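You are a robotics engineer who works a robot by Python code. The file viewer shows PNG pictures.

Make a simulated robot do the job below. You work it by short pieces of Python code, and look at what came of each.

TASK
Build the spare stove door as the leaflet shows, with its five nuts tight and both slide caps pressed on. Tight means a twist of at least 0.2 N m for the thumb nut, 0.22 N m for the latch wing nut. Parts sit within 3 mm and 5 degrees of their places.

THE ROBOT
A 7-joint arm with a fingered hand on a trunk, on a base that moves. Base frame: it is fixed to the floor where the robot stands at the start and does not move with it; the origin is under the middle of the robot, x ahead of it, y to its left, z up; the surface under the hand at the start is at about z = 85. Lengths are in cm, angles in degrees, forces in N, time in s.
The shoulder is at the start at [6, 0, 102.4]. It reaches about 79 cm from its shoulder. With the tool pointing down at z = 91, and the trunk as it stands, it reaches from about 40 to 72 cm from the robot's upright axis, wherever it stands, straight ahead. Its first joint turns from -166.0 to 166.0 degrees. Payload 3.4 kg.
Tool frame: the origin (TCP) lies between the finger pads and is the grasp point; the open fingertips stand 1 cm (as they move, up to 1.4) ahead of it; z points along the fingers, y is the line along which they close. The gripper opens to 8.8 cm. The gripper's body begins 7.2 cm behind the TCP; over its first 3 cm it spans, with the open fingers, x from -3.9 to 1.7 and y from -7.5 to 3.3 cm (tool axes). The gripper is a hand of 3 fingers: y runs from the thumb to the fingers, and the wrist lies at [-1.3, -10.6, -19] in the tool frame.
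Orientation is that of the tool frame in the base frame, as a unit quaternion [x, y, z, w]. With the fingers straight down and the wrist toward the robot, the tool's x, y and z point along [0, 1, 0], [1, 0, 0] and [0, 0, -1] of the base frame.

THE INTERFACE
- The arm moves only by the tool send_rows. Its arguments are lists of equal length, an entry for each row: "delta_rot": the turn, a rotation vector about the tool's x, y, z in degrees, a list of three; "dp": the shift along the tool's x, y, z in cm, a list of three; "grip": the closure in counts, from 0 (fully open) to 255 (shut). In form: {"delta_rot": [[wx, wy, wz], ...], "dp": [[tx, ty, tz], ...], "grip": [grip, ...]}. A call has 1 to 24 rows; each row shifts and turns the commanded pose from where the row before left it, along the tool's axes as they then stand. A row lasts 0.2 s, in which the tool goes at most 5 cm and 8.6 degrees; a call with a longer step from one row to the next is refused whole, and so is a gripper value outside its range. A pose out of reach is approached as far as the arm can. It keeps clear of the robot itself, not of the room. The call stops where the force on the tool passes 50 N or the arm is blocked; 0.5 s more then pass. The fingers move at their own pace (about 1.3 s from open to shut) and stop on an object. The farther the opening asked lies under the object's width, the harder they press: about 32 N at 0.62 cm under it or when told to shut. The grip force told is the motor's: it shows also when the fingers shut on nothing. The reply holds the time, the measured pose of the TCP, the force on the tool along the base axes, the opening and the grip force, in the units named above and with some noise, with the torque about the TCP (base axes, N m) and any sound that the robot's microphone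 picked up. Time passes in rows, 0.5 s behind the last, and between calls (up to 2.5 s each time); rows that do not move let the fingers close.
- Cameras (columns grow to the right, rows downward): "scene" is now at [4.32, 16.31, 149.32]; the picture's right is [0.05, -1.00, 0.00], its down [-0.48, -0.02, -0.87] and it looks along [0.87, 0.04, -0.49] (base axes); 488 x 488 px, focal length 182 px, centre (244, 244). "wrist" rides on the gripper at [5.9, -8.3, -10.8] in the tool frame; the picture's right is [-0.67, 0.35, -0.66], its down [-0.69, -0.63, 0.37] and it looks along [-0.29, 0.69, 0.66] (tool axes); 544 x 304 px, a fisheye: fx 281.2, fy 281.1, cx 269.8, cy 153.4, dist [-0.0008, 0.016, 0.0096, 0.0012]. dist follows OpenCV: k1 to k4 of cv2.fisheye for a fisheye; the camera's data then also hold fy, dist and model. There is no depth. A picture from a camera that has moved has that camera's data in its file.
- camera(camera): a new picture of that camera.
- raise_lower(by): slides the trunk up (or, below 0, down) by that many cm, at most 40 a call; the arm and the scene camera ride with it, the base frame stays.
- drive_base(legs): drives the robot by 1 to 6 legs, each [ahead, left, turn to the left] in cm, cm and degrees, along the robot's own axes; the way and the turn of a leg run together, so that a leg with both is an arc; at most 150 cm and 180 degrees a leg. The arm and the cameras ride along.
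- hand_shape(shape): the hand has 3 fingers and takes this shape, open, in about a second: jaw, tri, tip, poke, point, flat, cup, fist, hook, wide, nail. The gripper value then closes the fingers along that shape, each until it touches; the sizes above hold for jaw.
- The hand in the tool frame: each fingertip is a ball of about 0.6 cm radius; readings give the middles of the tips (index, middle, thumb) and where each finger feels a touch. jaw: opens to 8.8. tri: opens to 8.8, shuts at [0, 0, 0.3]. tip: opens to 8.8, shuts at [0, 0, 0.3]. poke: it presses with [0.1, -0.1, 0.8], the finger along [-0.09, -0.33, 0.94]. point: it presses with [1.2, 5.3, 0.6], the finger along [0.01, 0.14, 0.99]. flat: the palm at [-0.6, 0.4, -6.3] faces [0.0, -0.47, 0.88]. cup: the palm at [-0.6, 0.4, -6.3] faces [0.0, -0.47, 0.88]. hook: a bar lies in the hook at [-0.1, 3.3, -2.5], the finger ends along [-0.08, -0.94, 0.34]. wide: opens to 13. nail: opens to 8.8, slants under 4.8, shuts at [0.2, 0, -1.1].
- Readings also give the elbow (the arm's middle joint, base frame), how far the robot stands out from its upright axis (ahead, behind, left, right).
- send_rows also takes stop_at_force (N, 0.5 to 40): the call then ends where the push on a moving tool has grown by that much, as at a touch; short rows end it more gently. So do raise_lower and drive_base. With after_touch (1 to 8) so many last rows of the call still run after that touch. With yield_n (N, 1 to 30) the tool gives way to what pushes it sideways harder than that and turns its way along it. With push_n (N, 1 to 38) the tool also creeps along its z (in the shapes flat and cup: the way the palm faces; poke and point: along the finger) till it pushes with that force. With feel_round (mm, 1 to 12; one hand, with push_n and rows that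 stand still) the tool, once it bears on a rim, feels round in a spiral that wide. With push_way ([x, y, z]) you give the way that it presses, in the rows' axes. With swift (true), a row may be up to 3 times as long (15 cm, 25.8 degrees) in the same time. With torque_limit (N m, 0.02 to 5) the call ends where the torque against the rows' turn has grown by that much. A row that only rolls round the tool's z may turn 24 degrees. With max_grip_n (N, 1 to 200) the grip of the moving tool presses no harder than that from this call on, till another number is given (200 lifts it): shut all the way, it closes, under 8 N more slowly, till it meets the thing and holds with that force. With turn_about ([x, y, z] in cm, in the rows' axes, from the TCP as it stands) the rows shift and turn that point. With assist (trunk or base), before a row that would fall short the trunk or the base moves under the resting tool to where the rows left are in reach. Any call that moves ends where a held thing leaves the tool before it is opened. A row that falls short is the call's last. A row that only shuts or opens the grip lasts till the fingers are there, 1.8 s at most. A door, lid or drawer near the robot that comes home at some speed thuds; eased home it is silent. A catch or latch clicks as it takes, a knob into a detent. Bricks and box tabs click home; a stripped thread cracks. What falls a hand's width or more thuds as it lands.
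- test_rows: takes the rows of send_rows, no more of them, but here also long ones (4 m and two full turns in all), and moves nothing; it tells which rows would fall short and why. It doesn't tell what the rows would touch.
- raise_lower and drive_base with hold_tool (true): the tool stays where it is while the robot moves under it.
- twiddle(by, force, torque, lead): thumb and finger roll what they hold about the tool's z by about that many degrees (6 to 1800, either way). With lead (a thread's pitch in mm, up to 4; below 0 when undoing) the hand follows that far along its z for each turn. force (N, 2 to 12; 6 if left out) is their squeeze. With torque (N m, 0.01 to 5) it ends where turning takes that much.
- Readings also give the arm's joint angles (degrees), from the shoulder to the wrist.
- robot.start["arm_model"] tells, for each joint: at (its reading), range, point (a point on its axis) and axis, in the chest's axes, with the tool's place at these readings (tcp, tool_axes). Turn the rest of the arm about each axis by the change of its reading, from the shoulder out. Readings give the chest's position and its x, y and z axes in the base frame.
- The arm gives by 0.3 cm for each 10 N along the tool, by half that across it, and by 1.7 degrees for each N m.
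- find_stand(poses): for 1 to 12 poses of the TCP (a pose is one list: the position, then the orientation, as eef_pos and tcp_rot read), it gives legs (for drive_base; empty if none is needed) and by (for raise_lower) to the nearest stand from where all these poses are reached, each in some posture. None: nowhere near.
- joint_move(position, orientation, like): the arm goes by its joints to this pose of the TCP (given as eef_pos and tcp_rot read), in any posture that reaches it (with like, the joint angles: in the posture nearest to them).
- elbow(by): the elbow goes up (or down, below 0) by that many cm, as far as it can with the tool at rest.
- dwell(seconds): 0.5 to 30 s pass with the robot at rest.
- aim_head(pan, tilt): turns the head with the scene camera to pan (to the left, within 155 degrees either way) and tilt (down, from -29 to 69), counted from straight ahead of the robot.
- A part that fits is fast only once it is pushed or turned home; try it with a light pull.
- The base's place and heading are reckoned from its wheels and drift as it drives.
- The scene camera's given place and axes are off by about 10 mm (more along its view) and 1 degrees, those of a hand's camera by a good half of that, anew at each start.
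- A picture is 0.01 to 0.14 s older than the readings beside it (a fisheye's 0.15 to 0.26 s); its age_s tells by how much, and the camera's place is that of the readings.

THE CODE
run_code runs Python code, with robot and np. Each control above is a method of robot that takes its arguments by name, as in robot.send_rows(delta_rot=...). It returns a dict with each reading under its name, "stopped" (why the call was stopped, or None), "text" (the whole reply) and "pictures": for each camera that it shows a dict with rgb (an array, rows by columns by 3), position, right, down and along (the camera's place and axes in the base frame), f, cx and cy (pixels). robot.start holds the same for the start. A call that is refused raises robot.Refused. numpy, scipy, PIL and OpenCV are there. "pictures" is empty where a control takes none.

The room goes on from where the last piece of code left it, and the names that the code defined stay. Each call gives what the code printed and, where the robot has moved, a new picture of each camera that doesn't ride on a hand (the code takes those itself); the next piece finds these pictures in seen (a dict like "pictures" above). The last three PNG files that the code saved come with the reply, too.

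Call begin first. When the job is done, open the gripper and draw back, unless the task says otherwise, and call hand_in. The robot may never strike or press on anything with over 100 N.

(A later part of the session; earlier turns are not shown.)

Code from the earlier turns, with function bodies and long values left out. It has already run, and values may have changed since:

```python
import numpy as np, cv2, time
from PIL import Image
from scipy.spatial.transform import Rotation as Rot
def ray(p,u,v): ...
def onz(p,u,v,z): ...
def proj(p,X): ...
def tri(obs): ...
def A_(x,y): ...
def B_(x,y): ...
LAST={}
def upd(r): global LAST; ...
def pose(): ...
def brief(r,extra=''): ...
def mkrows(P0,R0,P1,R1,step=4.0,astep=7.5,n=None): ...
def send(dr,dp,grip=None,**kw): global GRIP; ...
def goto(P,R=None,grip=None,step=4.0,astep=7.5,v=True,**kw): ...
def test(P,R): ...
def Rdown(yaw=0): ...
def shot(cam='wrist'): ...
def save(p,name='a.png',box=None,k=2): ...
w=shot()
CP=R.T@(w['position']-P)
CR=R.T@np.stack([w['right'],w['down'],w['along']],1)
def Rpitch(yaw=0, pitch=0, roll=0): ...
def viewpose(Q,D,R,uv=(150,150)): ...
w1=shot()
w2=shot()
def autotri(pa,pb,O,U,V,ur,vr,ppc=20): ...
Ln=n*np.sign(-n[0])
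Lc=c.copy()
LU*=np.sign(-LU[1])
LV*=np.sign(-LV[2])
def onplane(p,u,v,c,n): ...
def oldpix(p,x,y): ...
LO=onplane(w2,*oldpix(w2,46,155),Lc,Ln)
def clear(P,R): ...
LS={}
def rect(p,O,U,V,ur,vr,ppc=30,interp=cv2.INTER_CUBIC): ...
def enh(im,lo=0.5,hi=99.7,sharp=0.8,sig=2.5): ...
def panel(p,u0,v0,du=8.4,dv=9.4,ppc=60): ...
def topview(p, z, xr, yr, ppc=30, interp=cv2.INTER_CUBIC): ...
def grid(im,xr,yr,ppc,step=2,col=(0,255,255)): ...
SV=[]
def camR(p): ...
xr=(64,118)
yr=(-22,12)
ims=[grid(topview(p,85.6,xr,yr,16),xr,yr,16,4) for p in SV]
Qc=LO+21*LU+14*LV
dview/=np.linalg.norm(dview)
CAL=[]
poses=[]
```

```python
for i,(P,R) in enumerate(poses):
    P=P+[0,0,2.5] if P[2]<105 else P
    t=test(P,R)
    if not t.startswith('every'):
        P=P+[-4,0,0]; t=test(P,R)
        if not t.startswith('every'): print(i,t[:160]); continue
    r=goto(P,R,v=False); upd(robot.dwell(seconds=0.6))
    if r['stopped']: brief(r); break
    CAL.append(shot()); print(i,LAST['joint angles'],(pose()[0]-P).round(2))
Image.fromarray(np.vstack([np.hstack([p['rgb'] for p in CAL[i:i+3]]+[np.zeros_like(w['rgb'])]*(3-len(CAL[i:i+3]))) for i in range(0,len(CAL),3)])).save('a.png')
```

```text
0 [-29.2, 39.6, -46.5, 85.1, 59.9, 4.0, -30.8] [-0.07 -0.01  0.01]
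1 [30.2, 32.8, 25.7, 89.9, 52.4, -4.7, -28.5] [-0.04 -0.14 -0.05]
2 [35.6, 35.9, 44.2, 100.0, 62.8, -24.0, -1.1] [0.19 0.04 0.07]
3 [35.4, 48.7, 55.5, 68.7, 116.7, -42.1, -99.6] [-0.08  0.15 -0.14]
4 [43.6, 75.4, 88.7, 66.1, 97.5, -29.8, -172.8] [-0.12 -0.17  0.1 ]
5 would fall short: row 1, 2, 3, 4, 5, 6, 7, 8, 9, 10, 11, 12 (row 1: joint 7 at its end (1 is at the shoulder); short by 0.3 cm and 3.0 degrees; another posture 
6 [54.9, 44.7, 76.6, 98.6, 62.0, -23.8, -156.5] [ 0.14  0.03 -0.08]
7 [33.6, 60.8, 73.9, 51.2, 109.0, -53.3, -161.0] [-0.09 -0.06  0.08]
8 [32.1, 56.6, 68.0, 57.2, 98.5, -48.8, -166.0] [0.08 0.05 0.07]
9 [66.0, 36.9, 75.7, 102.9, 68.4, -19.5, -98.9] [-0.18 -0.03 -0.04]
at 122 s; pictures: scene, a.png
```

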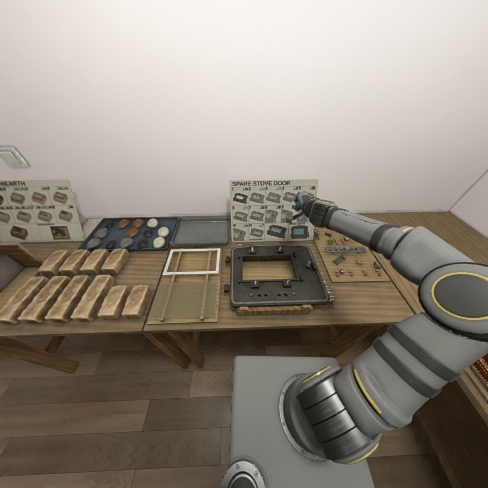

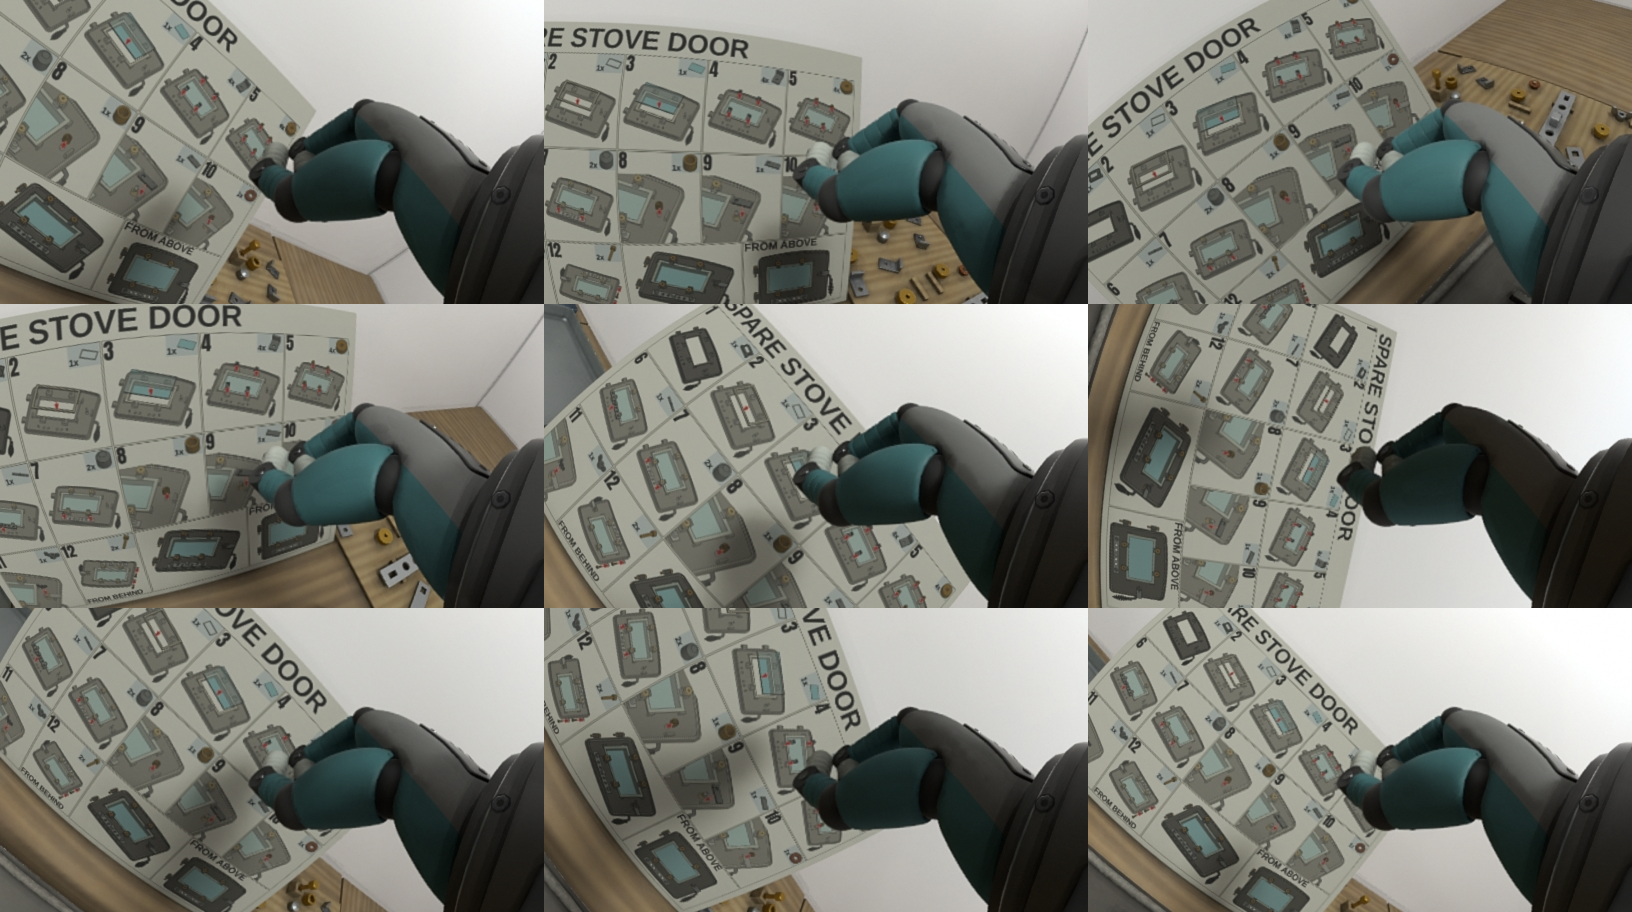

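```python
from scipy.optimize import least_squares
def camray(p,uv):
    uv=np.asarray(uv,float); x=(uv[...,0]-p['cx'])/p['f']; y=(uv[...,1]-p['cy'])/p['fy']
    td=np.hypot(x,y);k=p['dist'];t=td.copy()
    for _ in range(10):
        t2=t*t; t=t-(t*(1+k[0]*t2+k[1]*t2**2+k[2]*t2**3+k[3]*t2**4)-td)/(1+3*k[0]*t2+5*k[1]*t2**2+7*k[2]*t2**3+9*k[3]*t2**4)
    s=np.sin(t)/np.maximum(td,1e-12); return np.stack([x*s,y*s,np.cos(t)],-1)
views=CAL+list(LS.values())
hm=np.full((304,544),255,np.uint8); cv2.fillPoly(hm,[np.array([[243,130],[350,92],[544,120],[544,304],[420,304],[380,228],[280,230],[243,185]])],0)
sift=cv2.SIFT_create(contrastThreshold=0.02); F=[];ppc=20
for p in views:
    A=rect(p,LO,LU,LV,(0,43),(0,30),ppc); m=rect(dict(p,rgb=hm),LO,LU,LV,(0,43),(0,30),ppc,cv2.INTER_NEAREST); m=cv2.erode(m,np.ones((21,21)))
    k,d=sift.detectAndCompute(cv2.cvtColor(A,cv2.COLOR_RGB2GRAY),m); xy=(np.array([q.pt for q in k])+.25)/ppc
    F.append((xy,d,camray(p,proj(p,LO+xy[:,:1]*LU+xy[:,1:]*LV))))
M=[]
for i in range(len(views)):
    for j in range(i):
        mm=[(a.queryIdx,a.trainIdx) for a,b in cv2.BFMatcher().knnMatch(F[i][1],F[j][1],k=2) if a.distance<0.7*b.distance]
        if len(mm)<15: continue
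        mm=np.array(mm); a=F[i][0][mm[:,0]];b=F[j][0][mm[:,1]]; ok=np.linalg.norm(a-b,axis=1)<2.5
        if ok.sum()<15: continue
        mm=mm[ok];H,inl=cv2.findHomography(a[ok],b[ok],cv2.RANSAC,0.08); mm=mm[inl[:,0]>0]
        if len(mm)<15: continue
        mm=mm[np.random.permutation(len(mm))[:40]]
        M.append((i,j,F[i][2][mm[:,0]],F[j][2][mm[:,1]]))
print(len(M))
def orth(R):
    u,s,vt=np.linalg.svd(R);return u@vt
def resid(x,src='cam',per=None):
    dR=Rot.from_rotvec(np.radians(x[:3])).as_matrix(); n=Ln+x[6]*LU*.01+x[7]*LV*.01; c=Lc+x[8]*Ln; out=[]
    cams=[]
    for k,p in enumerate(views):
        if src=='cam': R=orth(camR(p));C=p['position']
        else: P,Rt=p['tool']; R=Rt@orth(CR);C=P+Rt@CP
        C=C+R@x[3:6];R=R@dR
        if per is not None: C=C+per[k,:3];R=Rot.from_rotvec(np.radians(per[k,3:])).as_matrix()@R
        cams.append((C,R))
    for i,j,a,b in M:
        X=[]
        for k,d in((i,a),(j,b)):
            C,R=cams[k];D=d@R.T;X.append(C+D*(((c-C)@n)/(D@n))[:,None])
        e=X[0]-X[1];out.append(np.r_[e@LU,e@LV])
    return np.concatenate(out)
for src in('cam','tool'):
    s=least_squares(resid,np.zeros(9),args=(src,),loss='soft_l1',f_scale=0.1);print(src,s.x.round(3),resid(np.zeros(9),src).std(),s.fun.std())
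    if src=='cam':xc=s.x
```

```text
220
cam [-0.344 -0.311  0.031 -0.013 -0.08  -0.534  0.531 -0.179  1.357] 0.4148516649933371 0.09806042843337395
tool [-0.023 -0.303 -0.346 -0.15  -0.04  -0.848  1.19  -0.225  1.561] 0.46398316755274144 0.09263390533741023
at 122 s; pictures: none, as the robot has not moved
```

```python
N=len(views)
from scipy.sparse import lil_matrix
def r2(z):
    per=z[9:].reshape(N,6)
    return np.r_[resid(z[:9],'cam',per)/0.03,(per/np.array([.1,.1,.1,.15,.15,.15])).ravel()]
t0=time.time()
s2=least_squares(r2,np.r_[xc,np.zeros(6*N)],loss='soft_l1',f_scale=2,max_nfev=8)
print(time.time()-t0,s2.x[:9].round(3),resid(s2.x[:9],'cam',s2.x[9:].reshape(N,6)).std())
per=s2.x[9:].reshape(N,6)
dRm=Rot.from_rotvec(np.radians(s2.x[:3])).as_matrix()
rel=[]
for k,p in enumerate(views):
    R=orth(camR(p));C=p['position']+R@s2.x[3:6]+per[k,:3];R=Rot.from_rotvec(np.radians(per[k,3:])).as_matrix()@R@dRm
    P,Rt=p['tool']; rel.append((Rt.T@(C-P),Rt.T@R))
    print(k,per[k].round(2),(Rt.T@(C-P)).round(2),np.degrees(Rot.from_matrix(Rt.T@R@orth(CR).T).as_rotvec()).round(2))
```

```text
10.691063404083252 [-0.035 -0.315 -0.018  0.59   0.258 -1.128  1.22  -0.181  6.692] 0.016248027624704037
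0 [ 0.62  0.03 -0.01  0.02  0.03 -0.12] [  5.75  -8.55 -11.38] [ 0.27  0.19 -0.18]
1 [ 0.99  0.76 -0.48  0.01 -0.16 -0.06] [  6.31  -8.84 -10.71] [ 0.04  0.21 -0.25]
2 [ 0.99 -0.4  -0.38 -0.01 -0.01 -0.05] [  5.82  -8.17 -11.11] [ 0.12  0.17 -0.24]
3 [-0.1  -0.12 -1.5   0.03  0.05 -0.01] [  4.76  -8.93 -10.82] [ 0.09  0.15 -0.28]
4 [ 0.55  0.27 -0.26 -0.01  0.06 -0.05] [  5.5   -8.58 -11.44] [ 0.21  0.16 -0.29]
5 [ 2.31 -0.24  0.11 -0.08 -0.14 -0.05] [  4.69  -7.73 -10.24] [ 0.32 -0.08 -0.18]
6 [ 0.07  0.06 -1.61  0.01 -0.01 -0.04] [  5.65  -9.09 -10.24] [ 0.17  0.11 -0.29]
7 [ 0.26 -0.25 -1.12 -0.04 -0.14  0.01] [  5.72  -8.99 -10.67] [ 0.36  0.07 -0.24]
8 [ 2.42  0.05 -0.67 -0.01 -0.09 -0.02] [ 5.72 -7.25 -9.92] [ 0.17  0.13 -0.15]
9 [-0.91 -2.97 -0.27  0.02  0.06 -0.02] [  2.59 -10.12 -12.02] [ 0.24  0.08 -0.33]
10 [-1.16 -1.15 -0.44 -0.11  0.09  0.09] [  4.55 -10.39 -11.98] [ 0.22  0.09 -0.2 ]
11 [-1.03  0.16 -0.34  0.01 -0.    0.02] [  5.87  -9.99 -11.99] [ 0.22  0.03 -0.2 ]
12 [-0.73  1.93 -0.23  0.04  0.05  0.1 ] [  7.51  -9.73 -11.99] [ 0.2   0.15 -0.25]
13 [-0.38  3.39  1.04  0.   -0.09  0.06] [  8.96  -8.98 -12.84] [ 0.13  0.25 -0.23]
14 [-0.29  1.9   1.03  0.06 -0.03 -0.07] [  7.62  -8.77 -12.96] [ 0.24  0.2  -0.26]
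15 [-0.3   0.23  1.09  0.06  0.01  0.03] [  5.88  -8.82 -12.93] [ 0.03  0.14 -0.19]
16 [-0.21 -1.27  1.02  0.04  0.11  0.03] [  4.27  -8.79 -12.86] [ 0.22  0.07 -0.17]
17 [-0.25 -2.96  0.98 -0.01  0.   -0.01] [  2.77  -8.87 -12.83] [ 0.02  0.04 -0.25]
18 [ 0.12 -3.27  1.21 -0.    0.03  0.  ] [  2.45  -8.61 -13.02] [ 0.19  0.13 -0.34]
19 [ 0.04 -1.46  1.08 -0.12 -0.01  0.09] [  4.16  -8.74 -12.98] [ 0.32  0.15 -0.32]
20 [0.05 0.68 1.16 0.   0.04 0.04] [  6.2   -8.8  -13.04] [ 0.29  0.21 -0.22]
21 [-0.04  2.98  1.31  0.05  0.    0.05] [  8.73  -8.73 -13.02] [ 0.28  0.26 -0.15]
at 122 s; pictures: none, as the robot has not moved
```

```python
VC=[];VR=[]
for k,p in enumerate(views):
    R=orth(camR(p));VC.append(p['position']+R@s2.x[3:6]+per[k,:3]);VR.append(Rot.from_rotvec(np.radians(per[k,3:])).as_matrix()@R@dRm)
VC=np.array(VC);VR=np.array(VR);c0=VC.mean(0)
def he(x,src,ret=False):
    G=Rot.from_rotvec(np.radians(x[:3])).as_matrix();dR=Rot.from_rotvec(np.radians(x[7:10])).as_matrix();e=[]
    for k,p in enumerate(views):
        if src=='cam': R=orth(camR(p));C=p['position']
        else: P,Rt=p['tool']; R=Rt@orth(CR);C=P+Rt@CP
        C=C+R@x[10:13];R=R@dR
        e.append(np.r_[c0+x[3:6]+x[6]*G@(VC[k]-c0)-C,np.degrees(Rot.from_matrix(G@VR[k]@R.T).as_rotvec())])
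    e=np.array(e)
    return e if ret else e.ravel()
HE={}
for src in('cam','tool'):
    x0=np.zeros(13);x0[6]=1.3
    s=least_squares(he,x0,args=(src,));e=he(s.x,src,True);HE[src]=(s.x,e)
    cov=np.linalg.inv(s.jac.T@s.jac)*s.fun.var()
    print(src,s.x.round(3),'\n sd',np.sqrt(np.diag(cov)).round(3),'\n',e.std(0).round(3))
print(np.hstack([HE['cam'][1],HE['tool'][1]]).round(2))
```

```text
cam [ 0.079  0.044 -0.067  0.421  0.4   -0.569  1.266 -0.106 -0.335  0.063
  0.043  0.052 -0.575] 
 sd [0.051 0.03  0.042 0.069 0.032 0.055 0.002 0.037 0.03  0.056 0.045 0.031
 0.076] 
 [0.056 0.07  0.067 0.048 0.069 0.061]
tool [-0.06   0.059  0.144  0.276  0.444 -0.475  1.266  0.125 -0.394 -0.24
 -0.062  0.054 -0.913] 
 sd [0.049 0.029 0.041 0.067 0.031 0.054 0.002 0.036 0.029 0.054 0.044 0.03
 0.074] 
 [0.049 0.048 0.051 0.067 0.083 0.057]
[[-0.07  0.19  0.07  0.01  0.07 -0.12 -0.05  0.   -0.07  0.08  0.03 -0.01]
 [ 0.   -0.01 -0.06 -0.   -0.15 -0.08  0.01  0.   -0.04  0.   -0.11 -0.05]
 [-0.05 -0.05 -0.03 -0.04  0.02 -0.1  -0.03  0.02 -0.03 -0.01  0.07 -0.06]
 [ 0.11  0.02 -0.08  0.03  0.07 -0.01  0.03 -0.06  0.06 -0.11 -0.02 -0.03]
 [ 0.06  0.11 -0.14  0.01  0.04 -0.06  0.13 -0.03 -0.01  0.03  0.04  0.07]
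 [ 0.   -0.12  0.01 -0.08 -0.11 -0.04 -0.02 -0.03 -0.01 -0.07 -0.15 -0.07]
 [-0.09  0.01 -0.05  0.04 -0.01 -0.03 -0.01 -0.   -0.06 -0.06 -0.02  0.05]
 [-0.07 -0.02 -0.07 -0.02 -0.11  0.03 -0.03 -0.05 -0.06 -0.09  0.1  -0.04]
 [-0.07 -0.02  0.09 -0.01 -0.09 -0.03  0.03  0.01  0.01  0.06 -0.02 -0.06]
 [ 0.09  0.    0.11  0.02  0.07 -0.03  0.03 -0.05  0.03 -0.07  0.04  0.07]
 [-0.03  0.05  0.02 -0.11  0.09  0.08 -0.08  0.11 -0.04 -0.01  0.02 -0.04]
 [-0.05 -0.02  0.04  0.01 -0.    0.01  0.09  0.07  0.08 -0.06  0.03 -0.07]
 [-0.02  0.01 -0.    0.04  0.05  0.1   0.03 -0.02  0.08  0.03  0.01  0.04]
 [ 0.    0.    0.    0.   -0.09  0.06 -0.07 -0.05 -0.09  0.12 -0.06  0.06]
 [ 0.03 -0.02 -0.05  0.05 -0.03 -0.07  0.01  0.07  0.06  0.06  0.05  0.06]
 [-0.01  0.02  0.06  0.06  0.02  0.03 -0.01  0.04  0.06  0.05 -0.16 -0.02]
 [ 0.04 -0.02  0.03  0.04  0.11  0.02  0.04 -0.1   0.01 -0.01  0.02 -0.07]
 [-0.03 -0.07 -0.01 -0.01  0.01 -0.02 -0.04  0.03 -0.07 -0.07 -0.17 -0.02]
 [-0.01 -0.08  0.02  0.01  0.03  0.01  0.01  0.03  0.01 -0.05 -0.01  0.1 ]
 [ 0.01  0.04 -0.08 -0.11 -0.01  0.1  -0.03  0.04 -0.02 -0.02  0.13  0.09]
 [ 0.08  0.1  -0.01  0.02  0.04  0.05 -0.06 -0.01  0.05  0.06  0.1   0.01]
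 [ 0.07 -0.12  0.14  0.07  0.01  0.06  0.04  0.01  0.05  0.13  0.09 -0.05]]
at 122 s; pictures: none, as the robot has not moved
```

```python
allv=views+SV+[w,w1,w2]
CPn=np.mean([p['tool'][1].T@(p['position']-p['tool'][0]) for p in allv],0)
CRn=orth(np.mean([p['tool'][1].T@camR(p) for p in allv],0))
def fused(p):
    P,Rt=p['tool'];R2=orth(p.get('rawR',camR(p)))@CRn.T;R=orth(Rt+R2);P2=p.get('rawC',p['position'])-R@CPn
    return (P+P2)/2,R
FT=[fused(p) for p in views]
def he2(x,ret=False):
    G=Rot.from_rotvec(np.radians(x[:3])).as_matrix();dR=Rot.from_rotvec(np.radians(x[7:10])).as_matrix();e=[]
    for k,(P,Rt) in enumerate(FT):
        C=P+Rt@(CPn+x[10:13]);R=Rt@CRn@dR
        e.append(np.r_[c0+x[3:6]+x[6]*G@(VC[k]-c0)-C,np.degrees(Rot.from_matrix(G@VR[k]@R.T).as_rotvec())])
    e=np.array(e);return e if ret else e.ravel()
x0=np.zeros(13);x0[6]=1.3;s=least_squares(he2,x0);print(s.x.round(3),he2(s.x,True).std(0).round(3))
CPc=CPn+s.x[10:13];CRc=CRn@Rot.from_rotvec(np.radians(s.x[7:10])).as_matrix();print(CPn,CPc)
def fix(p):
    if 'rawC' not in p: p['rawC']=p['position'].copy();p['rawR']=camR(p).copy()
    P,R=fused(p);p['P']=P;p['R']=R;p['position']=P+R@CPc;p['right'],p['down'],p['along']=(R@CRc).T;return p
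for p in allv: fix(p)
def shot(cam='wrist',n=1):
    p=dict(robot.camera(camera=cam)['pictures'][cam]); p['tool']=pose(); p['base']=LAST.get('robot x, y, heading')
    if n>1:
        acc=p['rgb'].astype(np.float32)
        for i in range(n-1): acc+=robot.camera(camera=cam)['pictures'][cam]['rgb']
        p['rgb']=np.round(acc/n).astype(np.uint8)
    return fix(p) if cam=='wrist' else p
CP,CR=CPc,CRc
r=goto([72,26,112],Rdown(0)); r=upd(robot.elbow(by=25)); print(r['text'])
a=robot.camera(camera='wrist')['pictures']['wrist']['rgb'].astype(float);b=robot.camera(camera='wrist')['pictures']['wrist']['rgb'].astype(float);print((a-b).std())
```

```text
[ 0.002  0.052  0.044  0.354  0.428 -0.528  1.266 -0.032 -0.369 -0.044
  0.128 -0.472 -0.451] [0.043 0.044 0.048 0.047 0.061 0.044]
[  5.8705021   -8.28360797 -10.80292794] [  5.9986397   -8.75555576 -11.25440057]
goto eef_pos=[72.11, 26.11, 111.98] tcp_rot=[0.706, 0.708, 0.0, 0.0] ft_force=[-0.7, -0.1, -0.5] torque=[0.02, 0.0, 0.03] finger_gap=0.01 finger_force=0.1   joints allow a turn about the tool's z of: [110.0, -20.0]
clock: 124.0
eef_pos: [72.18, 26.08, 112.04]
tcp_rot: [0.707, 0.707, -0.001, -0.001]
ft_force: [-0.1, 0.2, -0.8]
torque: [0.02, 0.0, 0.02]
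finger_gap: 0.01
finger_force: 0.1
shape: fist
fingertips: [[0.38, -0.3, -4.93], [-0.79, -0.64, -4.9], [1.74, 1.49, -1.68]]
joint angles: [80.9, 21.6, 89.1, 101.0, 147.2, -43.7, -162.2]
elbow: [30.76, 19.31, 133.52]
out of reach, approached as far as the arm can: row 1
trunk travel left (down, up): [-56.7, 2.3]
robot x, y, heading: [20.21, 28.02, -0.0]
stands out: [55.7, 24.6, 24.4, 24.4]
chest position: [20.02, 28.36, 109.34]
chest axes: [[1.0, 0.0012, 0.0003], [-0.0012, 1.0, -0.0003], [-0.0003, 0.0003, 1.0]]
head pan, tilt: [0.1, 45.1]
7.98284500917533
at 124 s; pictures: scene
```

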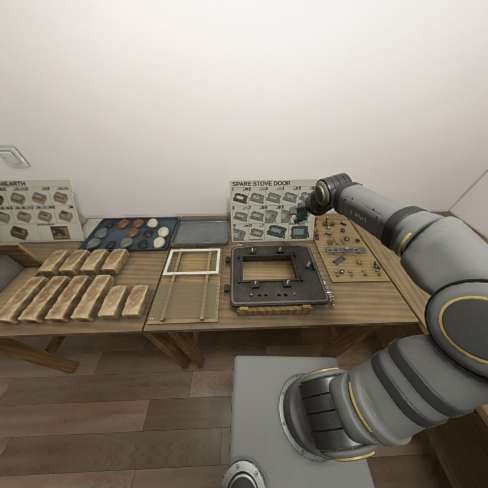

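```python
AM=robot.start['arm_model'];Q0=np.array(AM['at']);AX=np.array(AM['axis']);AX/=np.linalg.norm(AX,axis=1)[:,None];PT=np.array(AM['point']);QR=np.array(AM['range'])
def fk(q):
    R=np.eye(3);t=np.zeros(3);pts=[];axs=[]
    for i in range(7):
        pts.append(R@PT[i]+t);axs.append(R@AX[i])
        Ri=Rot.from_rotvec(AX[i]*np.radians(q[i]-Q0[i])).as_matrix();ti=PT[i]-Ri@PT[i]
        t=R@ti+t;R=R@Ri
    return R@np.array(AM['tcp'])+t,R@np.array(AM['tool_axes']).T,np.array(pts),np.array(axs)
def chest():
    return np.array(LAST['chest position']),np.array(LAST['chest axes']).T
P_,R_,_,_=fk(LAST['joint angles']);c_,Rc_=chest();print(c_+Rc_@P_,pose()[0])
def ik(P,R,q0,ch=None,wn=0.02):
    c_,Rc_=ch if ch is not None else chest()
    Pl=Rc_.T@(np.array(P)-c_);Rl=Rc_.T@R;q0=np.array(q0,float)
    def f(q):
        p,r,_,_=fk(q);return np.r_[(p-Pl)*10,np.degrees(Rot.from_matrix(r@Rl.T).as_rotvec())*3,wn*(q-q0)]
    s=least_squares(f,np.clip(q0,QR[:,0]+3,QR[:,1]-3),bounds=(QR[:,0]+2,QR[:,1]-2))
    return s.x,np.linalg.norm(s.fun[:3])/10,np.linalg.norm(s.fun[3:6])/3
q,e1,e2=ik([72,26,114],Rdown(0),[0,10,0,90,20,60,-50]);print(q.round(1),e1,e2)
def jmove(P,R,like=None):
    kw={} if like is None else dict(like=[float(x) for x in like])
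    r=upd(robot.joint_move(position=[float(x) for x in P],orientation=Rot.from_matrix(R).as_quat().tolist(),**kw));brief(r,'jm');print(r['joint angles']);return r
r=goto([68,26,120],Rdown(0))
q,e1,e2=ik([68,26,120],Rdown(0),[0,10,0,90,20,60,-50]);print(q.round(1),e1,e2)
r=jmove([68,26,120],Rdown(0),q)
```

```text
[ 72.20604717  26.10818202 111.9855843 ] [ 72.18  26.08 112.04]
[ 1.6  2.  -4.4 98.5  5.5 42.8 -8.7] 0.000527282022337605 0.005422387581019942
goto eef_pos=[67.73, 25.92, 120.25] tcp_rot=[0.706, 0.708, -0.001, 0.0] ft_force=[0.1, 0.1, -0.2] torque=[0.01, -0.01, 0.01] finger_gap=0.01 finger_force=0.1   joints allow a turn about the tool's z of: [110.0, -20.0]
[ 7.2 -6.4  0.4 96.5  5.1 53.2 -8.3] 0.00046043835705540106 0.004406060659998938
jm eef_pos=[68.01, 25.93, 120.01] tcp_rot=[0.706, 0.709, 0.0, 0.0] ft_force=[0.4, -0.4, -1.3] torque=[0.04, -0.01, 0.0] finger_gap=0.01 finger_force=0.0   
[14.5, -6.4, 7.0, 96.5, 6.6, 53.2, -9.5]
at 129 s; pictures: scene
```

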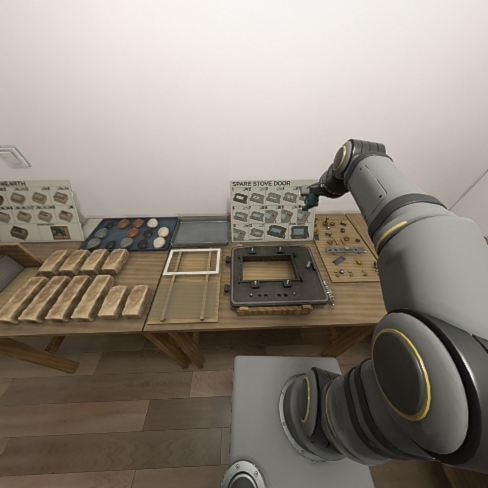

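```python
def look(Q,D,R,uv=(140,170),n=4,v=False):
    P=viewpose(Q,D,R,uv);t=test(P,R)
    if not t.startswith('every'): print('unreach',P,t[:200]);return None
    r=goto(P,R,v=v);upd(robot.dwell(seconds=0.7))
    if r['stopped']: brief(r)
    return shot(n=n)
DV=[]
for Q,yaw in [((64,26,93),0),((64,42,93),15),((80,42,93),15),((80,26,93),0),((72,18,93),-15)]:
    p=look(Q,24,Rpitch(yaw,-5))
    if p: DV.append(p);print(p['P'].round(1),LAST['joint angles'])
def mosaic(ims,nc):
    h=max(i.shape[0] for i in ims);w_=max(i.shape[1] for i in ims);nr=-(-len(ims)//nc);o=np.zeros((h*nr,w_*nc,3),np.uint8)
    for k,i in enumerate(ims):o[k//nc*h:k//nc*h+i.shape[0],k%nc*w_:k%nc*w_+i.shape[1]]=i
    return o
def gam(im,g=0.7): return (255*(im/255.)**g).astype(np.uint8)
save(gam(mosaic([p['rgb'][:,:360] for p in DV[:4]],2)),'a.png',k=2.2)
save(gam(DV[4]['rgb'][:,:360]),'b.png',k=3)
```

```text
[ 63.4  19.8 103.5] [16.4, -4.5, -2.4, 123.8, 18.7, 31.6, -32.1]
[ 65.1  35.9 103.6] [5.2, -2.3, 12.6, 121.1, 8.3, 29.7, -13.3]
[ 81.2  35.7 103.5] [2.8, 31.4, 10.5, 77.3, 0.1, 39.8, -10.1]
[ 79.4  19.8 103.5] [17.3, 28.2, 6.6, 82.0, 5.3, 38.7, -15.6]
[ 69.9  12.3 103.6] [24.3, 11.7, 1.3, 104.6, 7.6, 32.2, -13.7]
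at 140 s; pictures: scene, a.png, b.png
```

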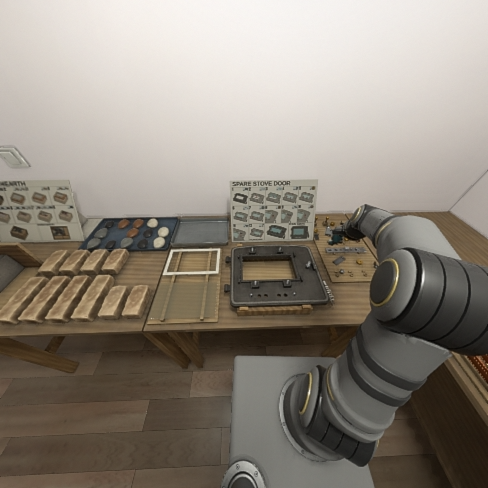

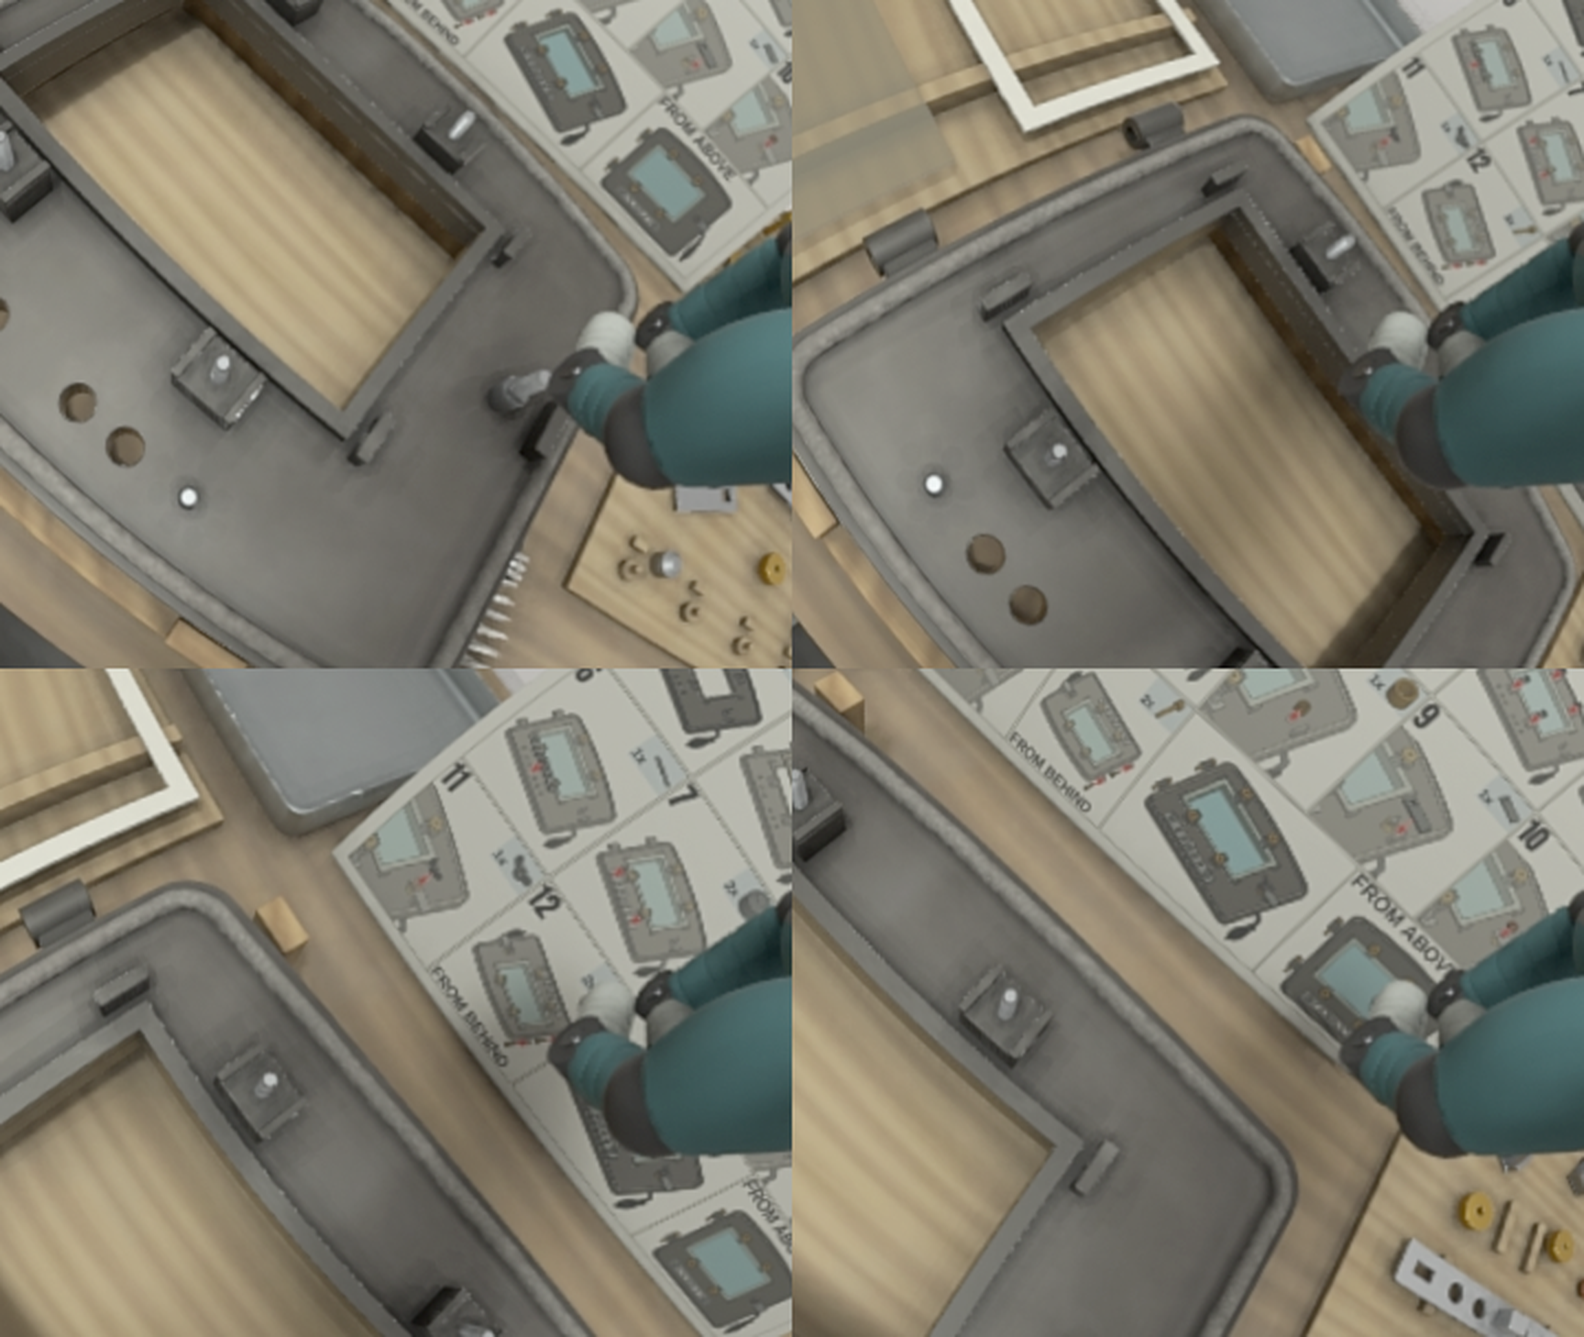

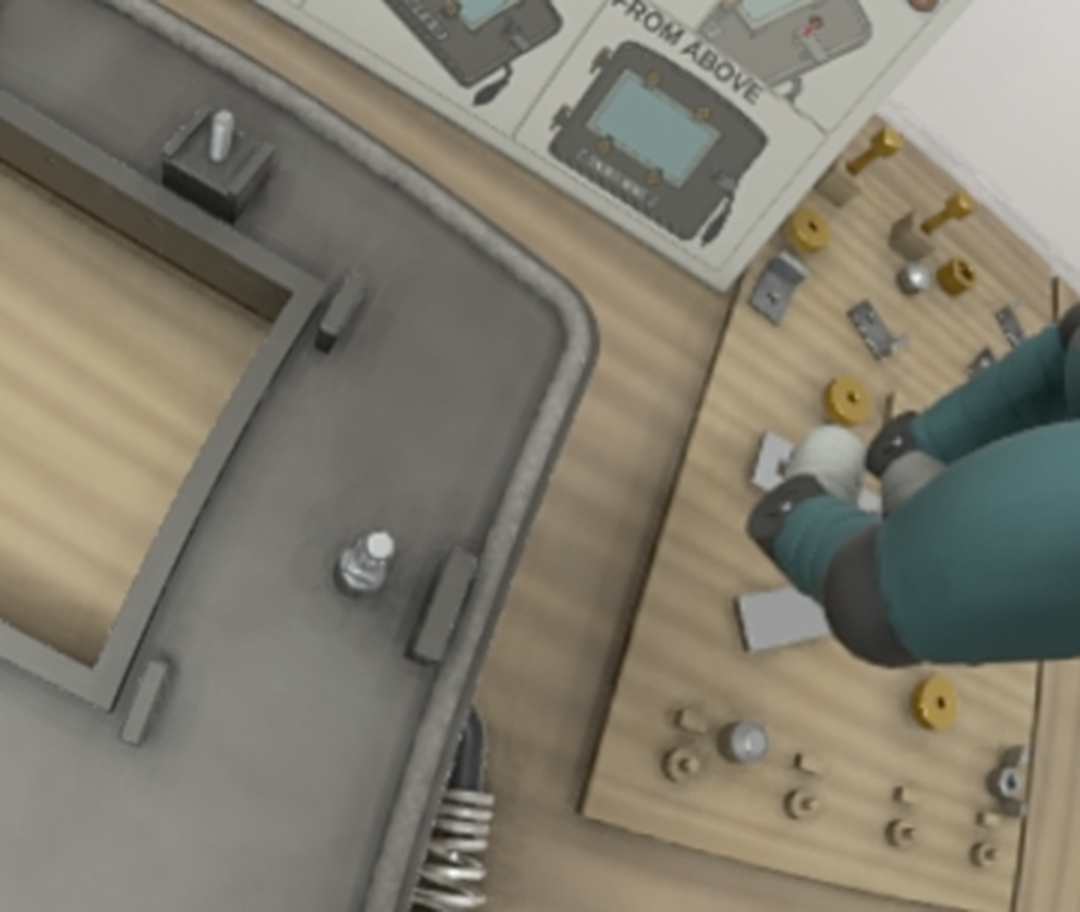

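```python
def m_(k,x,y): 
    if k==4: return (DV[4],x/3-.5,y/3-.5)
    return (DV[k],(x-792*(k%2))/2.2-.5,(y-668.8*(k//2))/2.2-.5)
for n,obs in dict(studBR=[m_(0,468,118),m_(3,1009,996),m_(4,224,120)],studBL=[m_(1,1346,243),m_(2,270,1080)],
  lipBRin=[m_(0,486,229),m_(3,1054,1149),m_(4,293,293),m_(1,1467,535)],lipBLin=[m_(1,1239,209),m_(2,144,1033)],lipFRin=[m_(0,343,413),m_(4,95,668)],
  lipFRout=[m_(0,346,439),m_(4,109,708)],spindle=[m_(0,543,378),m_(4,379,545)],
  gaskBR=[m_(1,1217,62),m_(2,198,797)]).items():
    X,res=tri(obs);print(n,X.round(2),res)
xr=(52,90);yr=(10,56)
ims=[grid(gam(topview(p,92.5,xr,yr,17)),xr,yr,17,2) for p in DV[:4]]
Image.fromarray(mosaic(ims,2)).save('a.png')
```

```text
studBR [78.32 29.44 94.33] [[0.0, -0.6], [0.7, 0.2], [-0.4, 0.6]]
studBL [77.81 41.42 93.91] [[-0.1, -0.2], [0.2, 0.3]]
lipBRin [76.02 24.78 91.79] [[-1.3, 0.8], [0.3, -0.9], [-0.8, 2.4], [2.3, -1.4]]
lipBLin [75.09 45.71 91.66] [[0.1, 0.3], [-0.2, -0.3]]
lipFRin [64.11 24.1  91.91] [[-0.1, -0.5], [0.3, 0.6]]
lipFRout [63.4  23.35 91.82] [[-0.1, -0.5], [0.3, 0.5]]
spindle [69.98 18.9  94.92] [[-0.0, -0.1], [0.0, 0.1]]
gaskBR [83.5  56.83 87.39] [[0.1, 0.4], [-0.1, -0.5]]
at 140 s; pictures: a.png
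```

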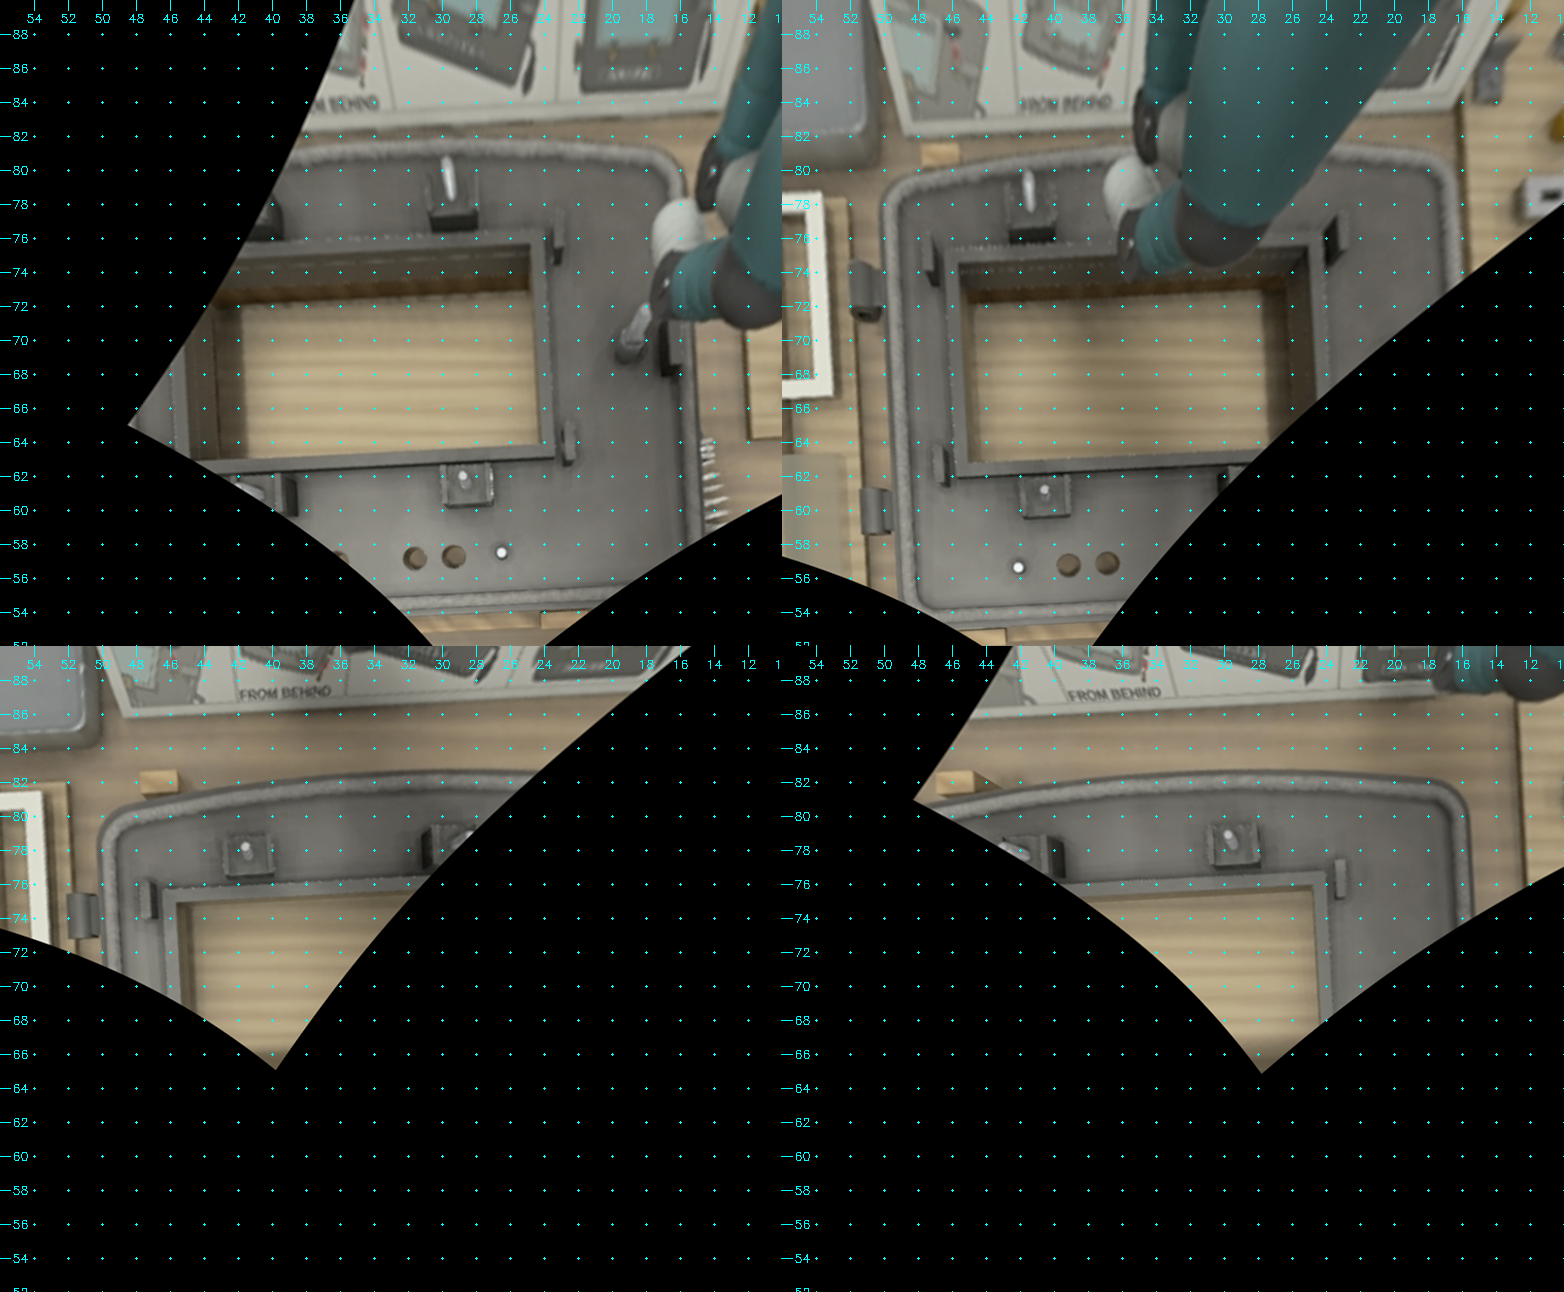

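```python
r=goto([68,30,108],Rpitch(10,-5),v=False)
GV=[]
for Q,yaw,D in [((60,60,87),25,29),((76,60,87),25,29),((74,74,87),40,28),((58,74,87),40,28)]:
    p=look(Q,D,Rpitch(yaw,-3))
    if p: GV.append(p);print(p['P'].round(1),LAST['joint angles'])
save(gam(mosaic([p['rgb'][:,:360] for p in GV[:4]],2),0.9),'a.png',k=2.2)
xr=(46,88);yr=(48,86)
ims=[grid(topview(p,87.3,xr,yr,18),xr,yr,18,2) for p in GV[:4]]
Image.fromarray(mosaic(ims,2)).save('b.png')
```

```text
[ 60.2  53.1 102. ] [-4.2, 2.8, 33.2, 119.8, -19.0, 25.9, 27.2]
[ 76.2  53.1 102.3] [-3.1, 33.9, 30.9, 80.8, -27.8, 37.0, 16.9]
[ 76.   67.7 101.1] [-23.0, 56.7, 32.8, 45.3, -31.0, 49.7, 7.2]
[ 60.2  67.6 101.3] [-24.4, 25.5, 30.8, 94.8, -34.6, 32.6, 33.7]
at 150 s; pictures: scene, a.png, b.png
```

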